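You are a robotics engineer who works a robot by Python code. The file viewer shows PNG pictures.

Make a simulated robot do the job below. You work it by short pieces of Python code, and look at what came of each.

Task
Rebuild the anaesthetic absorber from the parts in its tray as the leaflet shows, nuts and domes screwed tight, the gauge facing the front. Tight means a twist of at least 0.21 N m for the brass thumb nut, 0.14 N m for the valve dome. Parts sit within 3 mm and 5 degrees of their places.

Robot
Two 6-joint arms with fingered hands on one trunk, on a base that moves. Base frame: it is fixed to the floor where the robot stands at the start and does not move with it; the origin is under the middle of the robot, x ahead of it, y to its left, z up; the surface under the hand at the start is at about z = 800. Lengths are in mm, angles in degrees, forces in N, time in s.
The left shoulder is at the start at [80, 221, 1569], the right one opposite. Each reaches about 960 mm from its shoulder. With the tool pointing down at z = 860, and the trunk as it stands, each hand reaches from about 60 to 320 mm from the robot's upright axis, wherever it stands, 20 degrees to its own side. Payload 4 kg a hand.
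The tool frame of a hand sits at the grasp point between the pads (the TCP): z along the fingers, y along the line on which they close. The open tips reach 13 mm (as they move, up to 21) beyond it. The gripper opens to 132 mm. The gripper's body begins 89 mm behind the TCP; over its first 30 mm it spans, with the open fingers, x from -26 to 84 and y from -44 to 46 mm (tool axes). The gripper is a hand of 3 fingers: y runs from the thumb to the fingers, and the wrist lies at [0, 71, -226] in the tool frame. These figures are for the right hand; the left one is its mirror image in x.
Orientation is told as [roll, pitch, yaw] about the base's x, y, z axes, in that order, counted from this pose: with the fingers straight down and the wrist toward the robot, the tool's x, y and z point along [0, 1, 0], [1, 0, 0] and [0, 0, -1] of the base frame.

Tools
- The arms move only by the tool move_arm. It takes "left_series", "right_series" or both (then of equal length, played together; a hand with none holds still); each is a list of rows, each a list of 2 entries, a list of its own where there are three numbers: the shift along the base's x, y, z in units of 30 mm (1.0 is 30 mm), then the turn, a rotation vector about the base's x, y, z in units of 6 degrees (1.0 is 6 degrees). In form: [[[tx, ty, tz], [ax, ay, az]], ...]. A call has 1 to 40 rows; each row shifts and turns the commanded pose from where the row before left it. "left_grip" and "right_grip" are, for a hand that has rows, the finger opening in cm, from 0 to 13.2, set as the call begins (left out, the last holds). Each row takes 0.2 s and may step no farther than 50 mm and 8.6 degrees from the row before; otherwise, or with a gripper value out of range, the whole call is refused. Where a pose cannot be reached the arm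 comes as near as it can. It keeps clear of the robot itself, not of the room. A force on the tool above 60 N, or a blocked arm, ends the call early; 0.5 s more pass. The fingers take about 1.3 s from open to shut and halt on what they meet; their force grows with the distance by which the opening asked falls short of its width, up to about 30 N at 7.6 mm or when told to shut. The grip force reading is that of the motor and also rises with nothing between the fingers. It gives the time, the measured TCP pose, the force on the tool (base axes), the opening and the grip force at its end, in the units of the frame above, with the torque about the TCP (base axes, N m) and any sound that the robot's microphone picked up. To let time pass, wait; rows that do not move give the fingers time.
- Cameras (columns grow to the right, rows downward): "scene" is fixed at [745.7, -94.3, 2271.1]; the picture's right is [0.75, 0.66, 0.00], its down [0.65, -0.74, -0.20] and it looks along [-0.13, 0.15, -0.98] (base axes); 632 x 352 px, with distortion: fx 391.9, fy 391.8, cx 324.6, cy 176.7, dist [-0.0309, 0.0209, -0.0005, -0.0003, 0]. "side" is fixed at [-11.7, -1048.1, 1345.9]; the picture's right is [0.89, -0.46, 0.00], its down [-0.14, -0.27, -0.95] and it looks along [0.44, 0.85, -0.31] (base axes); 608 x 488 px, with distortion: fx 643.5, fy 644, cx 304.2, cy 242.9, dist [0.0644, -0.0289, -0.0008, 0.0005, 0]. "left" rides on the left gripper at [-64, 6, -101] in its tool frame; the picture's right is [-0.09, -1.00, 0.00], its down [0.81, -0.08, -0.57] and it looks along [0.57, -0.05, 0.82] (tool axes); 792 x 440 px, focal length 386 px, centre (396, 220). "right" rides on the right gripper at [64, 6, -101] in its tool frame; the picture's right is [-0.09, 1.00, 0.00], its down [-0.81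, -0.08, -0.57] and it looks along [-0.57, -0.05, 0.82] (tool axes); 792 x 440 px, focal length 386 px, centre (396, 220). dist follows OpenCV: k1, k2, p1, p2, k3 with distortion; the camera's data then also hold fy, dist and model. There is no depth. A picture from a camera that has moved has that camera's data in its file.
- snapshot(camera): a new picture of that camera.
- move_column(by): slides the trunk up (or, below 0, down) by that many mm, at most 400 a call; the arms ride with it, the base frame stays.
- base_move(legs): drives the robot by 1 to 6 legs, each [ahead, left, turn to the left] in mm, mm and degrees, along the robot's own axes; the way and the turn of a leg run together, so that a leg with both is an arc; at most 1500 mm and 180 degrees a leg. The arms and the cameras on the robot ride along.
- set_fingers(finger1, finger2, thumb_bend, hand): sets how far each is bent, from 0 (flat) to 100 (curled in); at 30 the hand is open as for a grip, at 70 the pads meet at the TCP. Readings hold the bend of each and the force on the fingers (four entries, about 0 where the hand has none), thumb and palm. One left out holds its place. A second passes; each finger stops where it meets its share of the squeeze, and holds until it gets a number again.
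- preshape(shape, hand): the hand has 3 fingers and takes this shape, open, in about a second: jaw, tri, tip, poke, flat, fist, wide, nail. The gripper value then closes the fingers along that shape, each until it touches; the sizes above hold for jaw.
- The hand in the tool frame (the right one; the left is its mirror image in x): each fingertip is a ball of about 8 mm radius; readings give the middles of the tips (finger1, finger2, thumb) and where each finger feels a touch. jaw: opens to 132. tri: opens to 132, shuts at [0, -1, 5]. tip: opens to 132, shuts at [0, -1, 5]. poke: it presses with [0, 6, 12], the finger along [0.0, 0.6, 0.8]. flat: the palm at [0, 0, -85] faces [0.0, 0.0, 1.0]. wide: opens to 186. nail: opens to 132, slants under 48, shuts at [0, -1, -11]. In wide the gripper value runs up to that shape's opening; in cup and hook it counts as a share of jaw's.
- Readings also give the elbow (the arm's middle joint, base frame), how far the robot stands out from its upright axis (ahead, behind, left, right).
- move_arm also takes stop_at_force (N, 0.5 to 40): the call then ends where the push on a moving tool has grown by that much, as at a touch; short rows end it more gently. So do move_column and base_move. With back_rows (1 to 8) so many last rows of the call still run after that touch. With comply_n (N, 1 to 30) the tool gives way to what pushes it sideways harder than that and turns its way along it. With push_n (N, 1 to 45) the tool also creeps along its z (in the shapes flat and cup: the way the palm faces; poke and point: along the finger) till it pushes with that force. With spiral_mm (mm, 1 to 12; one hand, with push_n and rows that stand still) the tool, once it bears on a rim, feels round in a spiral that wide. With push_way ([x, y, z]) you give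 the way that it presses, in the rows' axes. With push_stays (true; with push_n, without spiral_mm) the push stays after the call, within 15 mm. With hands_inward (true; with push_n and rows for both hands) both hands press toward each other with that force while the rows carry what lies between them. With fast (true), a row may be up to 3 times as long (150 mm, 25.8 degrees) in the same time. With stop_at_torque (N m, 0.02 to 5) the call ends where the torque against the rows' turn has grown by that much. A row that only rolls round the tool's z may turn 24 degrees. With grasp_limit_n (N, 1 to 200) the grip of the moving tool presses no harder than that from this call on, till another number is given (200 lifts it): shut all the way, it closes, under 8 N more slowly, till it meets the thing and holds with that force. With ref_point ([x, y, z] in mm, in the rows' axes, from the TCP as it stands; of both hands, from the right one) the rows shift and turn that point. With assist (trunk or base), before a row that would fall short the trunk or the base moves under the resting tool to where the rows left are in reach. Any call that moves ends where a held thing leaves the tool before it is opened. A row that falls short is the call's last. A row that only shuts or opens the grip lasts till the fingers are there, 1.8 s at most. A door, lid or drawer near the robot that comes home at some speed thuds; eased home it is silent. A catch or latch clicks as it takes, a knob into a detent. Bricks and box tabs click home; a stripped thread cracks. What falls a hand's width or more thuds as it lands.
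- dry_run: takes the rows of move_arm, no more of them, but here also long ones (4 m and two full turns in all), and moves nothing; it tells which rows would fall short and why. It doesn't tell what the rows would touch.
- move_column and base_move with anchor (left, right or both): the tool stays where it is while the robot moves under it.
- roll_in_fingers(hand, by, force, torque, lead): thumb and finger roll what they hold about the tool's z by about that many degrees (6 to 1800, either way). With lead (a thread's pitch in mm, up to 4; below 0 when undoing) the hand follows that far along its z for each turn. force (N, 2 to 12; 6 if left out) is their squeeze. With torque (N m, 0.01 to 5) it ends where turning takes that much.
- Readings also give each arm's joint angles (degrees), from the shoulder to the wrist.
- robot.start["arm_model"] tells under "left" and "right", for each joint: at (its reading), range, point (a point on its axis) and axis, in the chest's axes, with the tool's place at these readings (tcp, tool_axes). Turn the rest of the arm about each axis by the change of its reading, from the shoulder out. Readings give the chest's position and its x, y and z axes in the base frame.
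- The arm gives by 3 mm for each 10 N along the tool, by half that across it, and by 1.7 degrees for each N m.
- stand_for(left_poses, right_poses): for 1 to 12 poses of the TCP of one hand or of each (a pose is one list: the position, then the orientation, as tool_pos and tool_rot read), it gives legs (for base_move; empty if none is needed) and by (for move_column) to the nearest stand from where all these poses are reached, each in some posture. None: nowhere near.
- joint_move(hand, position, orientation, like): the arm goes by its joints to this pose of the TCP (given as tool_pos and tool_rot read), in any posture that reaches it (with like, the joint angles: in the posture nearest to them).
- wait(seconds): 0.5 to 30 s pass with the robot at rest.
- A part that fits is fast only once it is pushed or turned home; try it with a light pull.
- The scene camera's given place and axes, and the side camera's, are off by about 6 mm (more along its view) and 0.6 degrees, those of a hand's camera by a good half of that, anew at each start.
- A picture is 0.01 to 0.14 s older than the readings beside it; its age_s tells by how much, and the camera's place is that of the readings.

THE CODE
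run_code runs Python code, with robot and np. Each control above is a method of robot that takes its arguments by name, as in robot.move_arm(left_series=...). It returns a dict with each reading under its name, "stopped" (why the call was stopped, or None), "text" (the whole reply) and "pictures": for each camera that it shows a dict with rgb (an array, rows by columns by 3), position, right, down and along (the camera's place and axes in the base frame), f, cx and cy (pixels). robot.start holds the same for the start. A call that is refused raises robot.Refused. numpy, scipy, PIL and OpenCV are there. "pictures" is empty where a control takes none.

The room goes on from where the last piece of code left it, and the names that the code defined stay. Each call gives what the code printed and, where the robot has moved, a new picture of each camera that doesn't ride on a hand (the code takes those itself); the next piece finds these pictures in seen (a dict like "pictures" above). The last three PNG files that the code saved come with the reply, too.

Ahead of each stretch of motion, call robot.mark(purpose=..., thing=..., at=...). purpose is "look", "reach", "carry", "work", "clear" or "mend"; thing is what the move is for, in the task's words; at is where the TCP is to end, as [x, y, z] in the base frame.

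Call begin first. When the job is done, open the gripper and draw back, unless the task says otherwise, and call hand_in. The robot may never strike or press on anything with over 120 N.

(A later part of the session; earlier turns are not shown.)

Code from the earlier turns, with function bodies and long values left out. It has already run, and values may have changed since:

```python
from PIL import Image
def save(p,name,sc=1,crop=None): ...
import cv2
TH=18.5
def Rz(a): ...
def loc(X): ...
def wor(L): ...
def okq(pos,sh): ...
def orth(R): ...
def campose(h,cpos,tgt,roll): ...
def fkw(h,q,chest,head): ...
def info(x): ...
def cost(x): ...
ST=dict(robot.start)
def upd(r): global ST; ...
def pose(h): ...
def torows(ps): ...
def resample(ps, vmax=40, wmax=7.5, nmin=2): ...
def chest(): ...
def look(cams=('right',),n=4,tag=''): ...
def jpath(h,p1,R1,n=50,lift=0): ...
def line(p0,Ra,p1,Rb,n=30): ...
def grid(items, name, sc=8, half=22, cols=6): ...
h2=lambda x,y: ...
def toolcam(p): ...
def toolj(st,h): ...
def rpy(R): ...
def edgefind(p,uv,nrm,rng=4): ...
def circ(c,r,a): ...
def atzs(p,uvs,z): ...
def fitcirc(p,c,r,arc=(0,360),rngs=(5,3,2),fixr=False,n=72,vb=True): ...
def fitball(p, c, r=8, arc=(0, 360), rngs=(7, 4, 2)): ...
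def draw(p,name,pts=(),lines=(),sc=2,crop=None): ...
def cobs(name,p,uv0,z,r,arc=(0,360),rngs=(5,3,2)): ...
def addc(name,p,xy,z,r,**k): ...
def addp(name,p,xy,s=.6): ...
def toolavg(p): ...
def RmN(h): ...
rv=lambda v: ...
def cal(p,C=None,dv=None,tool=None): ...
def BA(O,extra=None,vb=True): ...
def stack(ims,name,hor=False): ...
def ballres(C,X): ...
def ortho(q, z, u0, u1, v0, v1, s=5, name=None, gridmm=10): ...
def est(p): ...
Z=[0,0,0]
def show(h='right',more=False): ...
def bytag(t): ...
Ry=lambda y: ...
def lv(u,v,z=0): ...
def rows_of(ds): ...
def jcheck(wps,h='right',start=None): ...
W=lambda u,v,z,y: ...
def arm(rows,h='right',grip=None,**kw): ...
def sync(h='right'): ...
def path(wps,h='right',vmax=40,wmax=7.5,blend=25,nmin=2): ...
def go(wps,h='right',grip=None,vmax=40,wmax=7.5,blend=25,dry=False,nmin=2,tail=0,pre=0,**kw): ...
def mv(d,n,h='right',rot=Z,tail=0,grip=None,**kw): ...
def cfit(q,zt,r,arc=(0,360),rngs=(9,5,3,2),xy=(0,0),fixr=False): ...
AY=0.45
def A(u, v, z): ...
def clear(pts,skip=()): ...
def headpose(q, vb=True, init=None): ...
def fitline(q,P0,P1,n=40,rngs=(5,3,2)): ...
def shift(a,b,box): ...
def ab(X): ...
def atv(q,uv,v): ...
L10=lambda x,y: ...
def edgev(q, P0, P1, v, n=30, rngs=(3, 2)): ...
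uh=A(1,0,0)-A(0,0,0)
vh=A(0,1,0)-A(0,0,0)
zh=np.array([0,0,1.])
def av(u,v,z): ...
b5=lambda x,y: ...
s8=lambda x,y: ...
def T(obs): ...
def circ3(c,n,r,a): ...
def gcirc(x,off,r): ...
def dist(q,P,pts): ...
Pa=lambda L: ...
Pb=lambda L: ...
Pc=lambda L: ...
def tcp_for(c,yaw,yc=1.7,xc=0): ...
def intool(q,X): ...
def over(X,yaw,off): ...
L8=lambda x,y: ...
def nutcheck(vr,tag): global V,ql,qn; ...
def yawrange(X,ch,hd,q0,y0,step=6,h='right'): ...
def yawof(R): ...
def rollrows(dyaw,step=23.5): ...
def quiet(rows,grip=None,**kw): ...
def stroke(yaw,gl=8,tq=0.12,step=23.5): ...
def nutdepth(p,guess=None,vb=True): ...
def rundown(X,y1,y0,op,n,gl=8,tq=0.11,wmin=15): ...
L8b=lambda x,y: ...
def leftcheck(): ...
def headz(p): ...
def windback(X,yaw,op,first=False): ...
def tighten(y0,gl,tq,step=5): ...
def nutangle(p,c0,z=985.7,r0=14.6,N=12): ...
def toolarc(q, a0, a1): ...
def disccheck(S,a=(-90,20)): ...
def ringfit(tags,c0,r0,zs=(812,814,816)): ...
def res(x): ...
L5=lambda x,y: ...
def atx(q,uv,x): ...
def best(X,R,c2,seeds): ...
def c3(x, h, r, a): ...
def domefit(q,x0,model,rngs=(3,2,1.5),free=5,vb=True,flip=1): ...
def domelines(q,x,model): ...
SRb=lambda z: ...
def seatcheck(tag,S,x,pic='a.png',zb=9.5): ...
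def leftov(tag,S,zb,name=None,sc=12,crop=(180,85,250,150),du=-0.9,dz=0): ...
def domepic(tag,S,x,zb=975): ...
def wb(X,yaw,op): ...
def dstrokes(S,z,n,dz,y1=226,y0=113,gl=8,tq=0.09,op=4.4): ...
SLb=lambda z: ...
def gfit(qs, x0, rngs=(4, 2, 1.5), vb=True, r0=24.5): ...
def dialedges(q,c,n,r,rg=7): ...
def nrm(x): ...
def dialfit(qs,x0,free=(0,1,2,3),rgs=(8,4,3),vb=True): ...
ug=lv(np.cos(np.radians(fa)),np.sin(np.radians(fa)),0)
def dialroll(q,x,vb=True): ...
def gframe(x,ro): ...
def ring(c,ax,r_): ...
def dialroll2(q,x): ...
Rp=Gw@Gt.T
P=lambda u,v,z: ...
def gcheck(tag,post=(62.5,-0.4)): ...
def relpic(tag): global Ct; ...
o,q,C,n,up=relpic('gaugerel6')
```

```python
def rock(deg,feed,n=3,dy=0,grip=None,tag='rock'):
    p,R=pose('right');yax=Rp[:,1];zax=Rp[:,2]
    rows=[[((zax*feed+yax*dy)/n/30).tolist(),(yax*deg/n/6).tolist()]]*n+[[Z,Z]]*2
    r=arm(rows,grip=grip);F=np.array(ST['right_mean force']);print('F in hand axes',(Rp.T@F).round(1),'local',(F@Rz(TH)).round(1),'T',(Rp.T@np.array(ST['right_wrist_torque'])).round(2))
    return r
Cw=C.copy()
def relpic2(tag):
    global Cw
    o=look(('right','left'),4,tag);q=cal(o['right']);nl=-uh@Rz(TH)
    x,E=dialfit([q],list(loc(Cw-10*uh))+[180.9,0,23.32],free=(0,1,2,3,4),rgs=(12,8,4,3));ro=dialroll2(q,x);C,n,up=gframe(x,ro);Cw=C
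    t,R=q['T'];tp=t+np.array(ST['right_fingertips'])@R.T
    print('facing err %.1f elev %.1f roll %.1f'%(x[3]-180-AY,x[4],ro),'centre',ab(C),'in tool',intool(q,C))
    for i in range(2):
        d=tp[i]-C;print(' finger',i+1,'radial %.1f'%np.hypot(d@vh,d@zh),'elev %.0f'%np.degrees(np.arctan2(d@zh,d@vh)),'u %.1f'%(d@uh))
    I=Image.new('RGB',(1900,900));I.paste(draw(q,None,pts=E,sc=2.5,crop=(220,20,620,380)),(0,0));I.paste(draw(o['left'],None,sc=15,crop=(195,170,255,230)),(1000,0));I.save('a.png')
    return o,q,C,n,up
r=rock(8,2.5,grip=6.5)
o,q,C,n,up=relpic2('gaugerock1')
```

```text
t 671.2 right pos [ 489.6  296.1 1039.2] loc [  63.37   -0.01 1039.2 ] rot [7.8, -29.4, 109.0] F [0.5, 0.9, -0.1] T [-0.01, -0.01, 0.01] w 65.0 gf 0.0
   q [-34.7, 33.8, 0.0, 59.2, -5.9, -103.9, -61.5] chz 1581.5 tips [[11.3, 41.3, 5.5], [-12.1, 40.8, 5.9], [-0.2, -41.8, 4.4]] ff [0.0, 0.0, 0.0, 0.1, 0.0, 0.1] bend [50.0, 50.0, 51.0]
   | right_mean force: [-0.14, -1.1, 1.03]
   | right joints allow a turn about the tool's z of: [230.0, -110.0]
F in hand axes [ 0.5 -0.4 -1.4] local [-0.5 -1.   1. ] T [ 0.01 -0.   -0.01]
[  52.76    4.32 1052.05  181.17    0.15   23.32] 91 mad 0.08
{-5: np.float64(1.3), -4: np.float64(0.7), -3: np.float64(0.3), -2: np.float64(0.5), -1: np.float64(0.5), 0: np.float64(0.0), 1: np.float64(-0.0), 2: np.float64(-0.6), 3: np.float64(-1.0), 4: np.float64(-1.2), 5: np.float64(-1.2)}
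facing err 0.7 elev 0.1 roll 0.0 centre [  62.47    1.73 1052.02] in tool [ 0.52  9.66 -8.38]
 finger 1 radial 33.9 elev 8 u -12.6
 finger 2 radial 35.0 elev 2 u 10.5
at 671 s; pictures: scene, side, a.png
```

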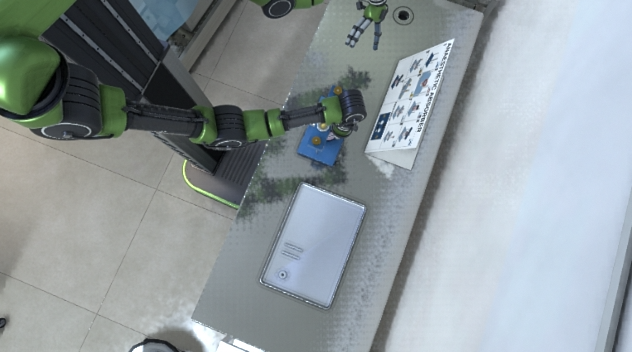

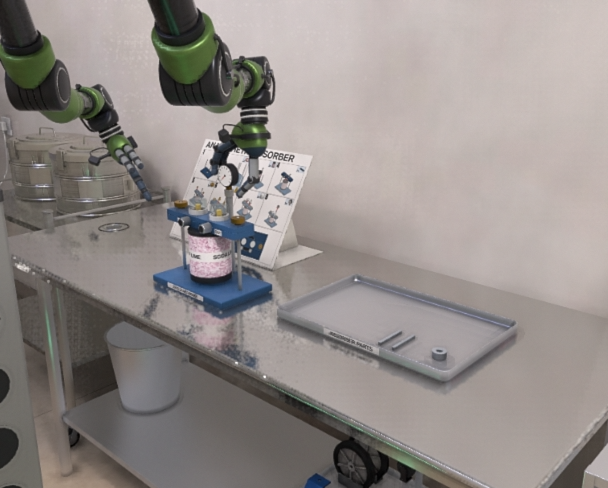

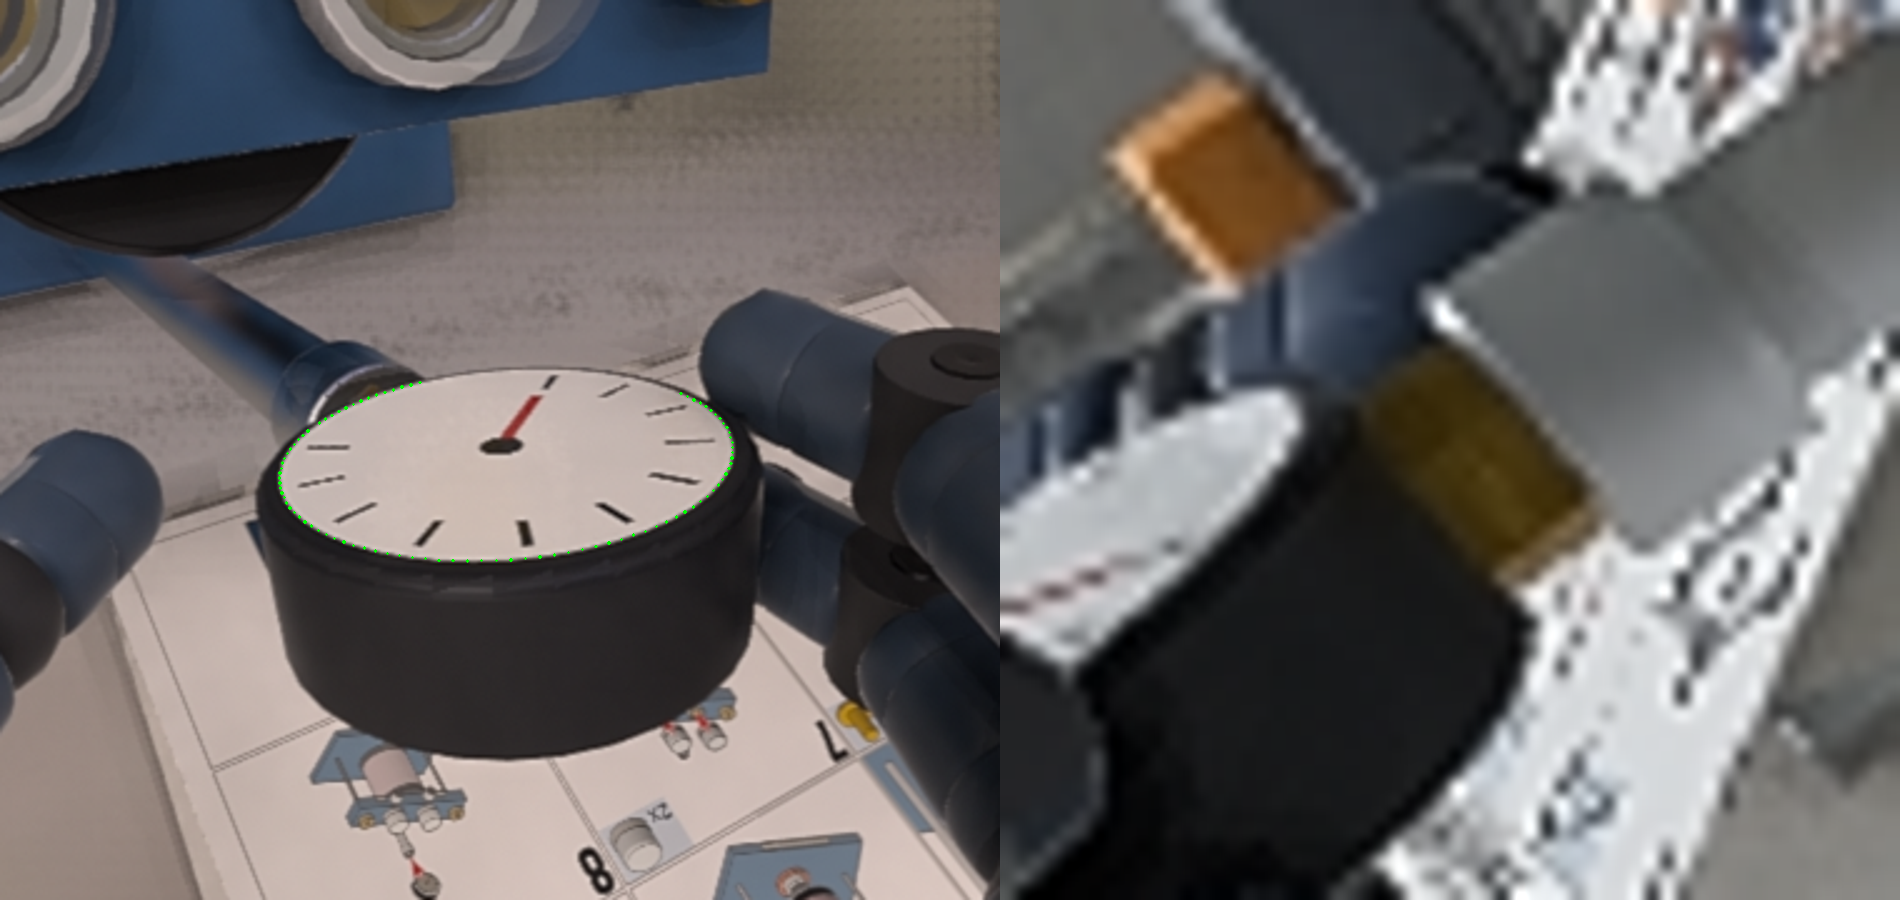

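```python
p,R=pose('right');sync()
w1=(p+R[:,1]*7-R[:,2]*14,R);w2=(p+R[:,1]*9-R[:,2]*58,R)
R3=rv(ug*15)@Ry(150)
wps=[w1,w2,(A(10,-140,1090),rv(ug*24)@Ry(128)),(A(-50,-240,1075),R3)]
jcheck(wps)
rows=[[Z,Z]]+path(wps,'right',32,8,14,2);print(len(rows),robot.dry_run(right_series=rows)['text'])
# clearance of the fingertips (opening 100) from the drum and the post along the way
pp,RR=p.copy(),R.copy();out=[]
for d,w in rows:
    pp=pp+np.array(d)*30;RR=rv(np.array(w)*6)@RR;cl=[]
    for tp in([12,58,5],[-12,58,5],[0,-59,4],[12,58,14],[-12,58,14],[0,-59,14]):
        X=pp+RR@tp-Cw;rad=max(np.hypot(X@vh,X@zh)-26,0);ax_=max(abs(X@uh)-10,0);cl.append(np.hypot(rad,ax_)-8)
    out.append(round(min(cl)))
print(out)
```

```text
[  65.   -1. 1055.] [  8. -29. 109.] q [ -34.   35.    0.   59.   -6. -105.  -62.] err 0.0 maxj6 105 elbow [-189. -241. 1297.] wrist [  96.  -49. 1284.]
[  71.  -20. 1094.] [  8. -29. 109.] q [ -32.   34.    0.   67.   -6. -112.  -65.] err 0.0 maxj6 112 elbow [-188. -250. 1293.] wrist [ 102.  -68. 1323.]
[  11. -138. 1090.] [ -8. -23. 130.] q [ -29.   11.    0.  103.  -19. -109.  -85.] err 0.0 maxj6 113 elbow [-297. -326. 1221.] wrist [  -9. -169. 1324.]
[ -48. -238. 1075.] [-10. -11. 151.] q [ -24.   -6.    0.  119.  -24.  -95. -110.] err 0.0 maxj6 107 elbow [-393. -379. 1205.] wrist [ -93. -245. 1307.]
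13 every row is in reach
right fingertips at the last pose, as now bent (base frame): [[417.0, 43.0, 1076.0], [429.0, 63.0, 1080.0], [494.0, 14.0, 1063.0]]
[15, 19, 23, 27, 21, 29, 51, 77, 107, 138, 170, 191, 202]
at 671 s; pictures: scene, side
```

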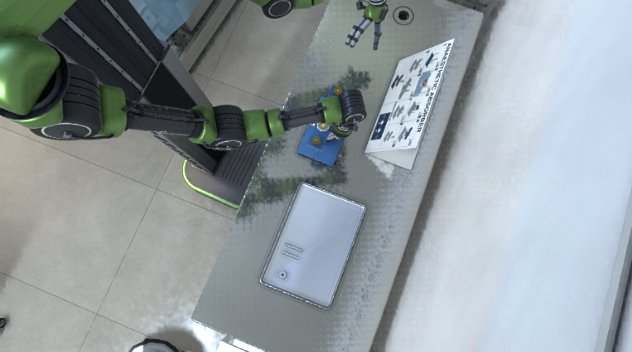

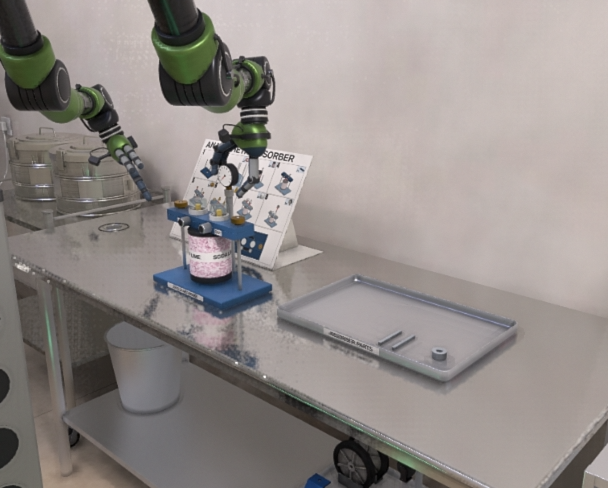

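```python
robot.mark(purpose='clear',thing='gauge',at=wps[-1][0].tolist())
r=arm(rows+[[Z,Z]],grip=10.0)
o=look(('right','left','side','scene'),5,'final')
save(o['right'],'a.png',2)
save(o['left'],'b.png',4,crop=(100,0,520,300))
I=Image.new('RGB',(1800,1080));I.paste(draw(o['side'],None,sc=6,crop=(140,140,290,320)),(0,0));I.paste(draw(o['scene'],None,sc=9,crop=(280,65,380,185)),(900,0));I.save('c.png')
```

```text
t 674.7 right pos [ 460.4   31.1 1075.5] loc [ -48.4  -242.05 1075.5 ] rot [-9.5, -11.4, 150.8] F [-0.2, 0.4, -0.8] T [-0.01, -0.02, -0.02] w 101.1 gf 0.1
   q [-24.1, -6.5, 0.0, 120.3, -24.7, -95.7, -110.7] chz 1580.6 tips [[12.3, 58.0, 5.5], [-11.9, 58.2, 4.9], [-0.4, -58.4, 4.6]] ff [0.1, 0.1, 0.0, 0.0, 0.1, 0.1] bend [40.0, 40.0, 39.0]
   | right joints allow a turn about the tool's z of: [30.0, -60.0]
at 675 s; pictures: scene, side, a.png, b.png, c.png
```

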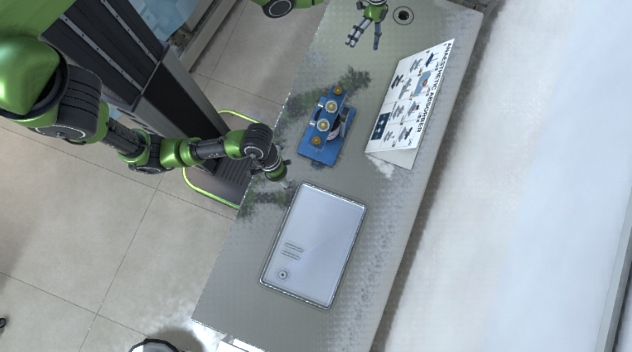

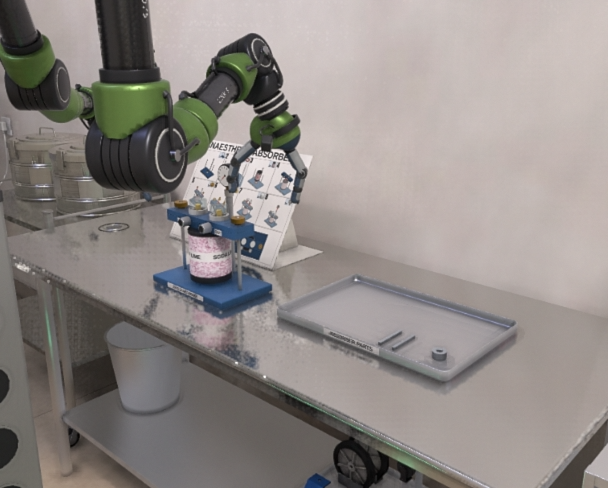

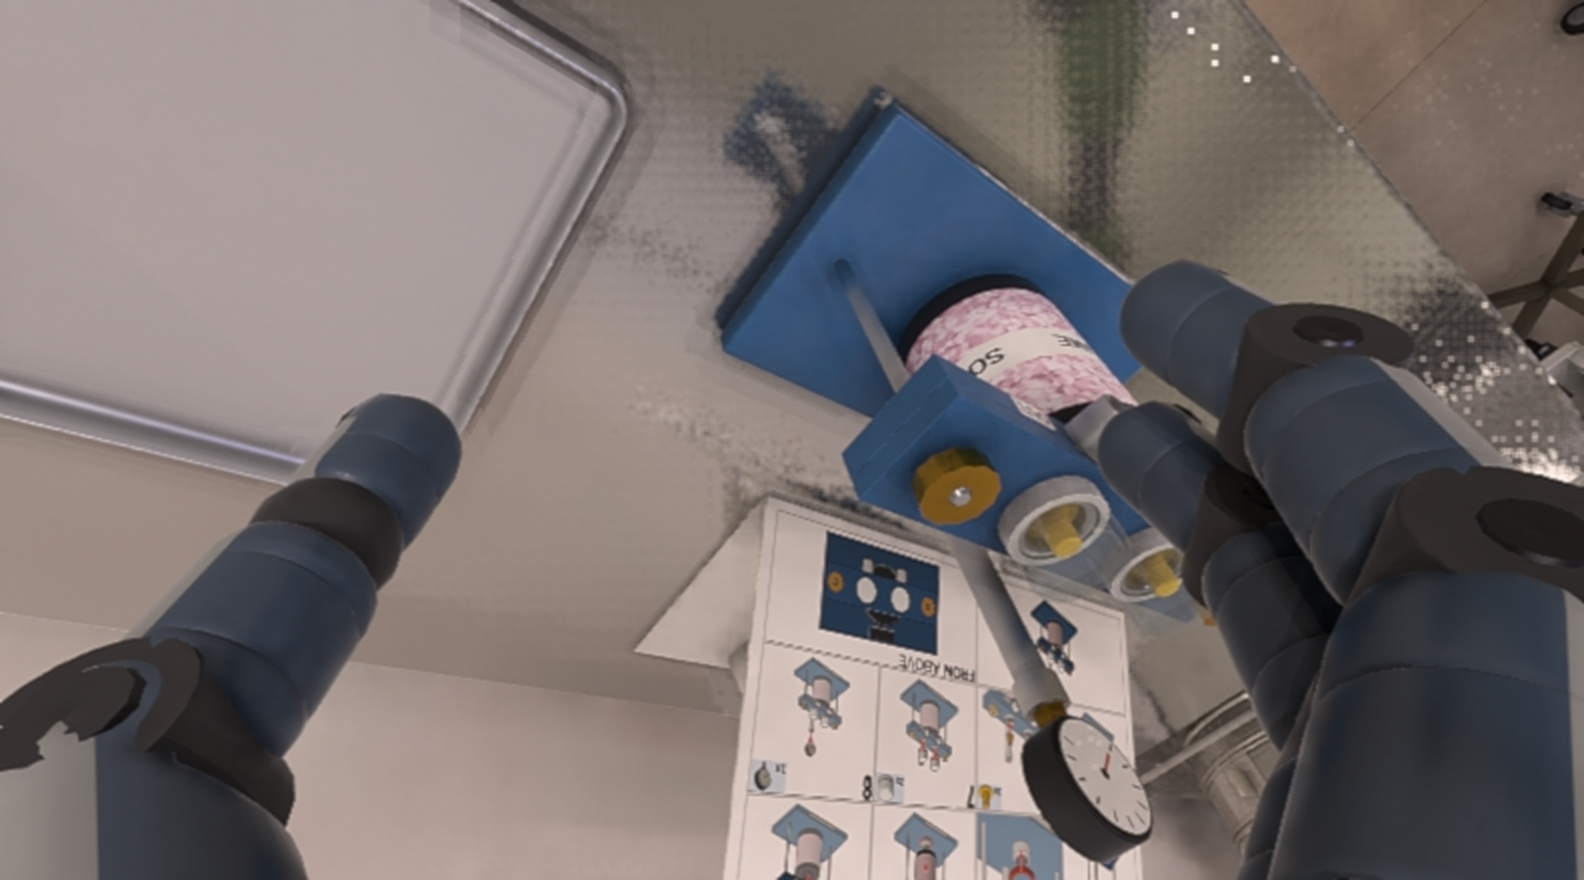

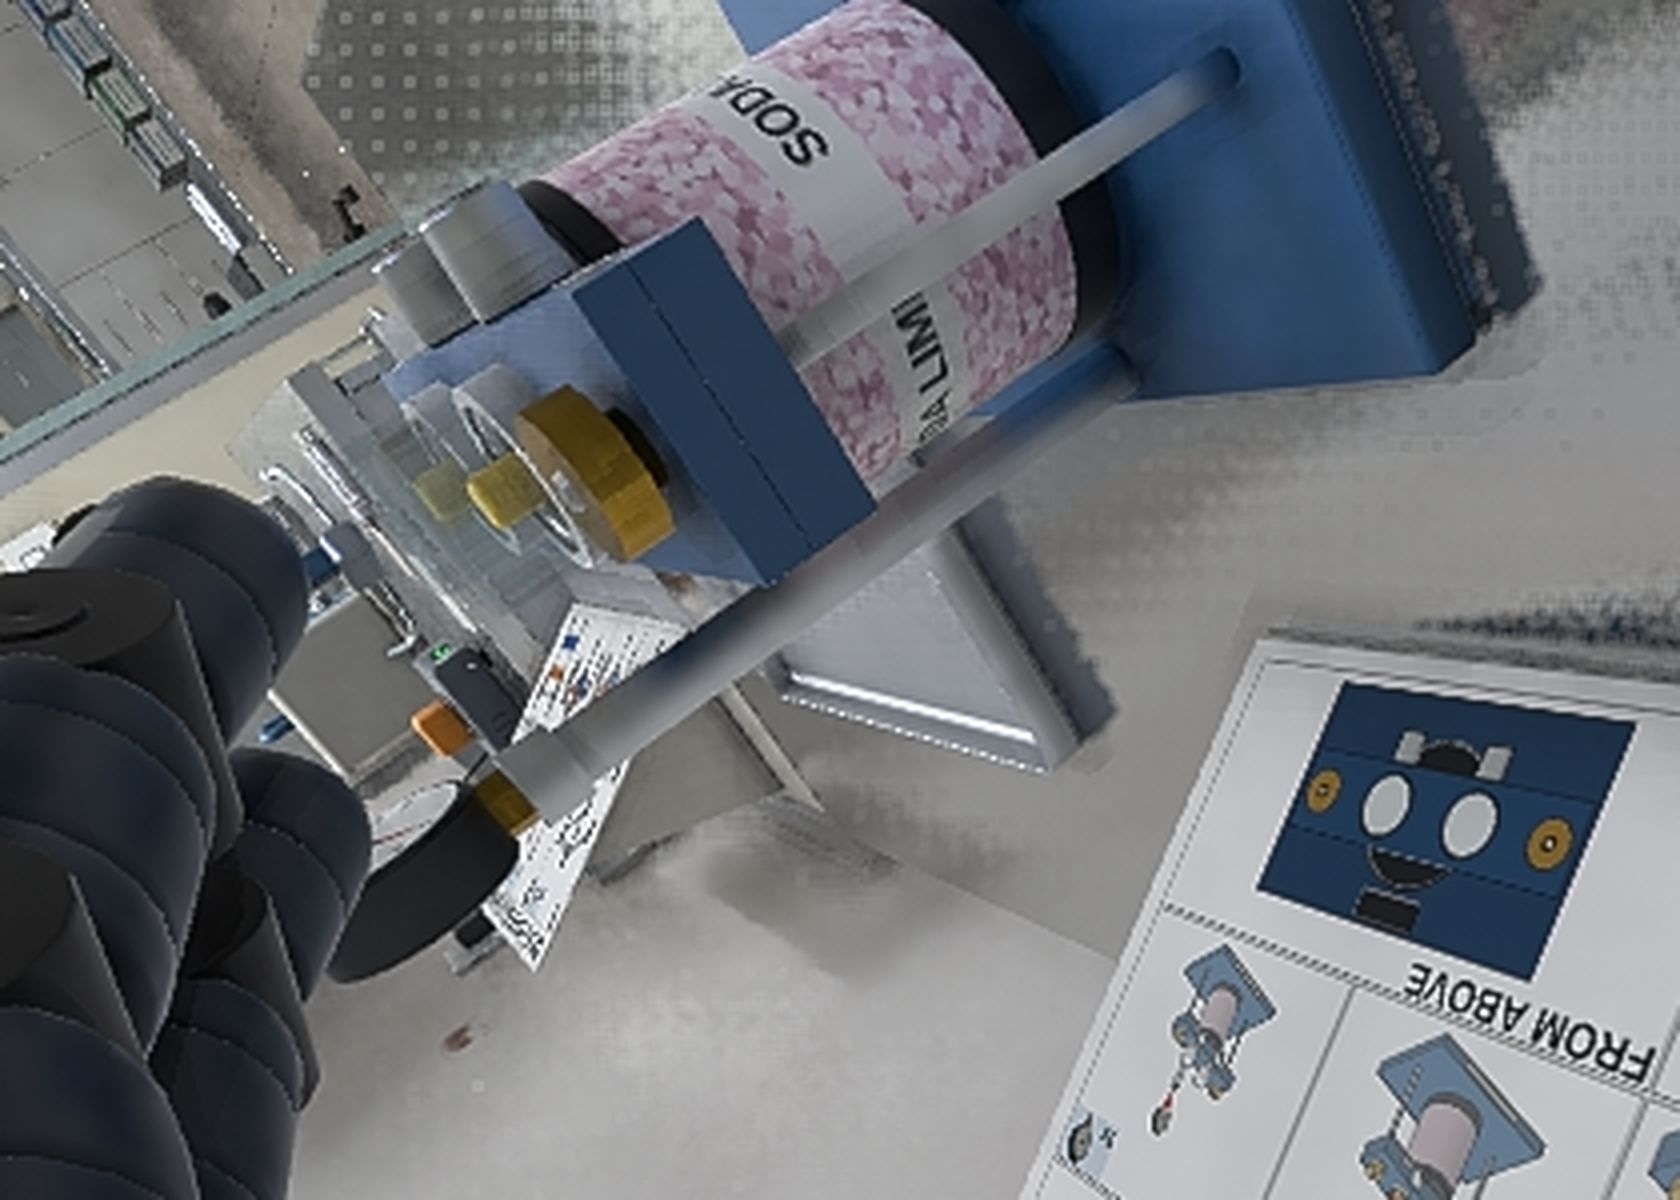

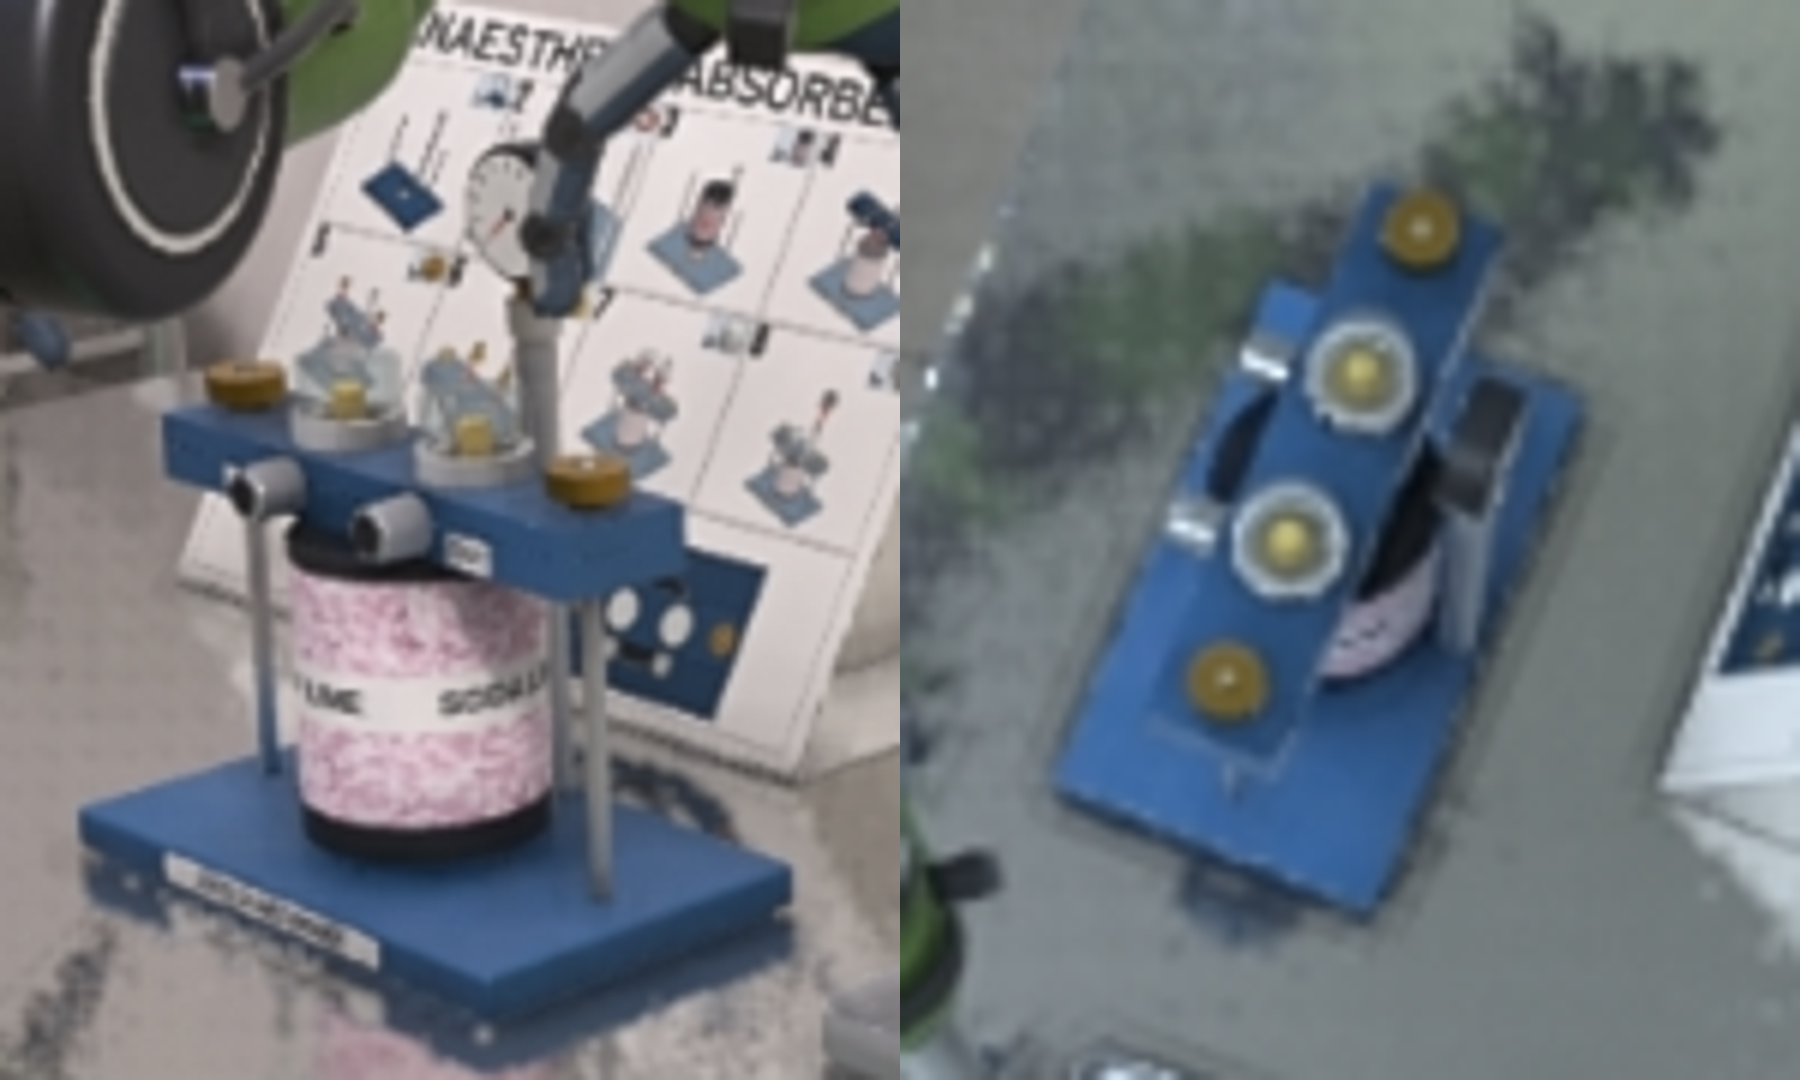

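```python
q=cal(o['right'])
x,E=dialfit([q],list(loc(Cw-10*uh))+[181.1,0,23.32],free=(0,1,2,3,4),rgs=(6,4,3));print('facing err %.1f'%(x[3]-180-AY),'centre',ab(wor(x[:3])-10*nrm(x)))
def shf(a_,b_,box):
    f=lambda p:cv2.cvtColor(p['rgb'],cv2.COLOR_RGB2GRAY).astype(np.float32)[box[1]:box[3],box[0]:box[2]]
    M=np.eye(2,3,dtype=np.float32);cv2.findTransformECC(f(a_),f(b_),M,cv2.MOTION_TRANSLATION,(3,200,1e-6),None,1);return M[:,2]
c0=bytag('ctx')
print('side, base plate px',shf(c0['side'],o['side'],(148,262,280,318)),'tray px',shf(c0['side'],o['side'],(275,270,400,312)))
print('scene, base corner px',shf(c0['scene'],o['scene'],(292,145,340,172)))
I=Image.new('RGB',(1800,900))
for i,l_ in enumerate((bytag('gaugein2')['left'],o['left'])): I.paste(draw(l_,None,sc=15,crop=(195,170,255,230)),(900*i,0))
I.save('a.png');show('left')
```

```text
[  52.16    3.33 1052.49  181.67   -0.21   23.32] 74 mad 0.06
facing err 1.2 centre [  61.86    0.83 1052.53]
side, base plate px [ 0.19 -0.09] tray px [-0.05  0.02]
scene, base corner px [0.83 0.17]
t 674.7 left pos [354.5 561.5 997.4] loc [ 19.47 294.54 997.4 ] rot [32.2, -42.5, -115.4] F [-1.1, -0.5, 0.9] T [0.01, -0.03, 0.0] w 131.8 gf 0.1
   q [45.1, 24.2, 0.0, 61.0, 24.2, -83.0, -159.8] chz 1580.6 tips [[-11.2, 73.7, 5.3], [11.3, 73.7, 4.8], [0.0, -75.1, 3.5]] ff [0.0, 0.0, 0.0, 0.0, 0.1, 0.1] bend [30.0, 30.0, 30.0]
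   | right joints allow a turn about the tool's z of: [30.0, -60.0]
at 675 s; pictures: a.png
```

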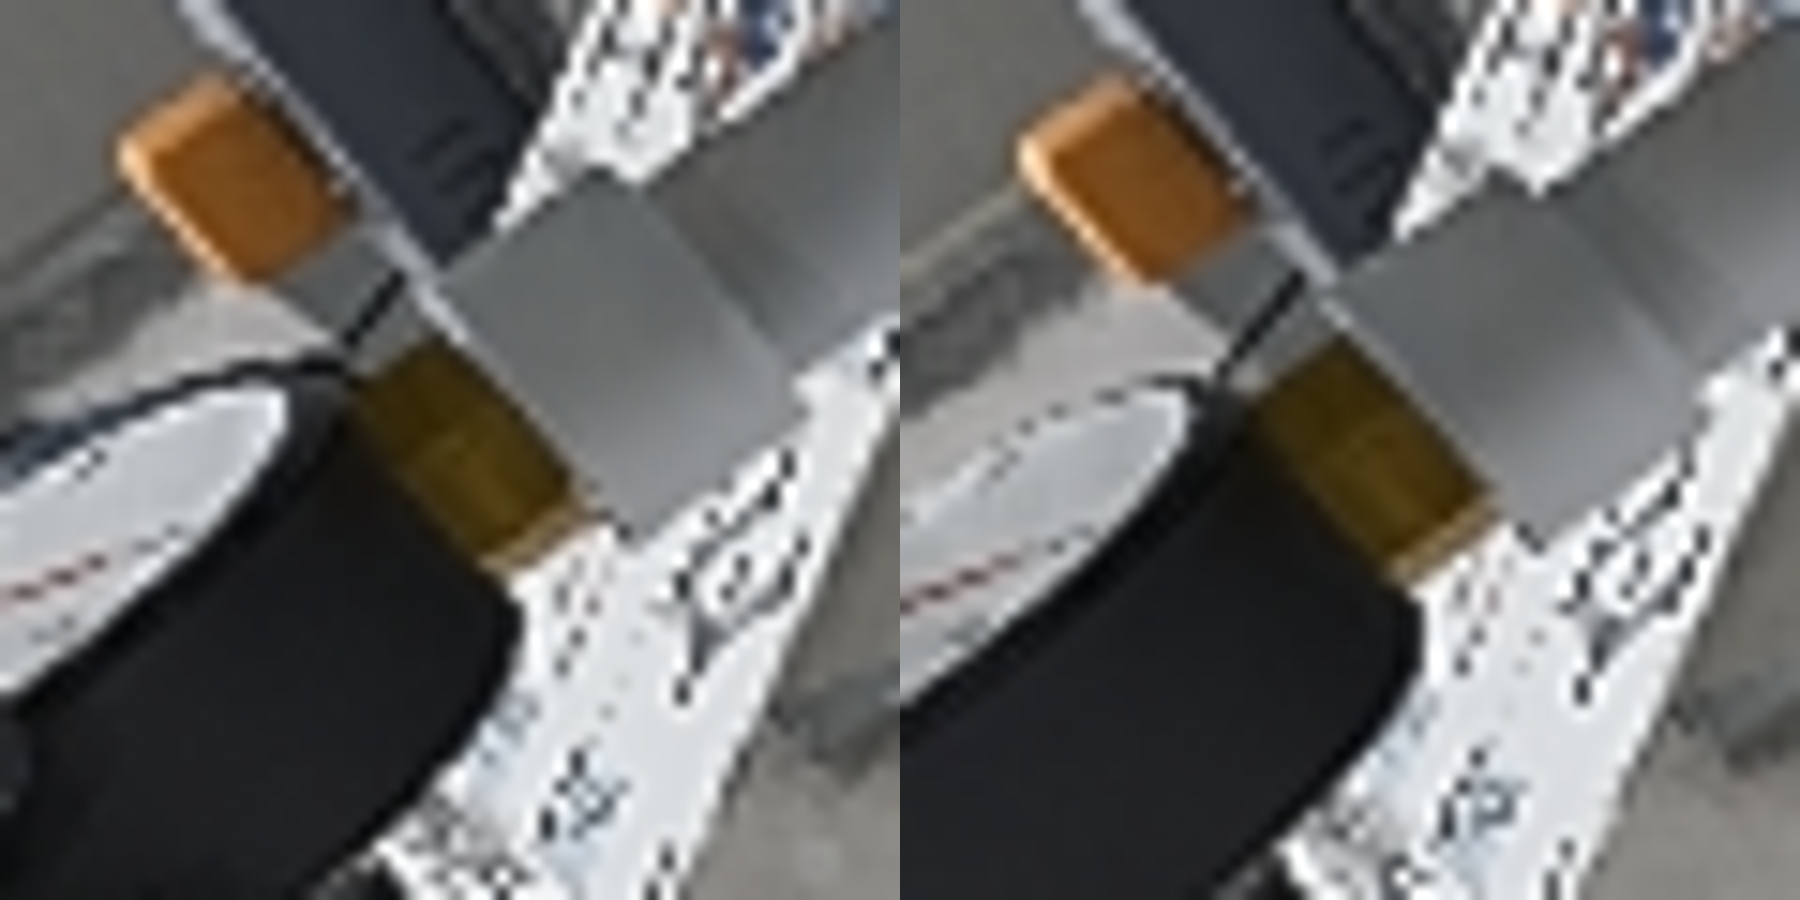

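Request:
hand_in()

```text
Handed in.
```

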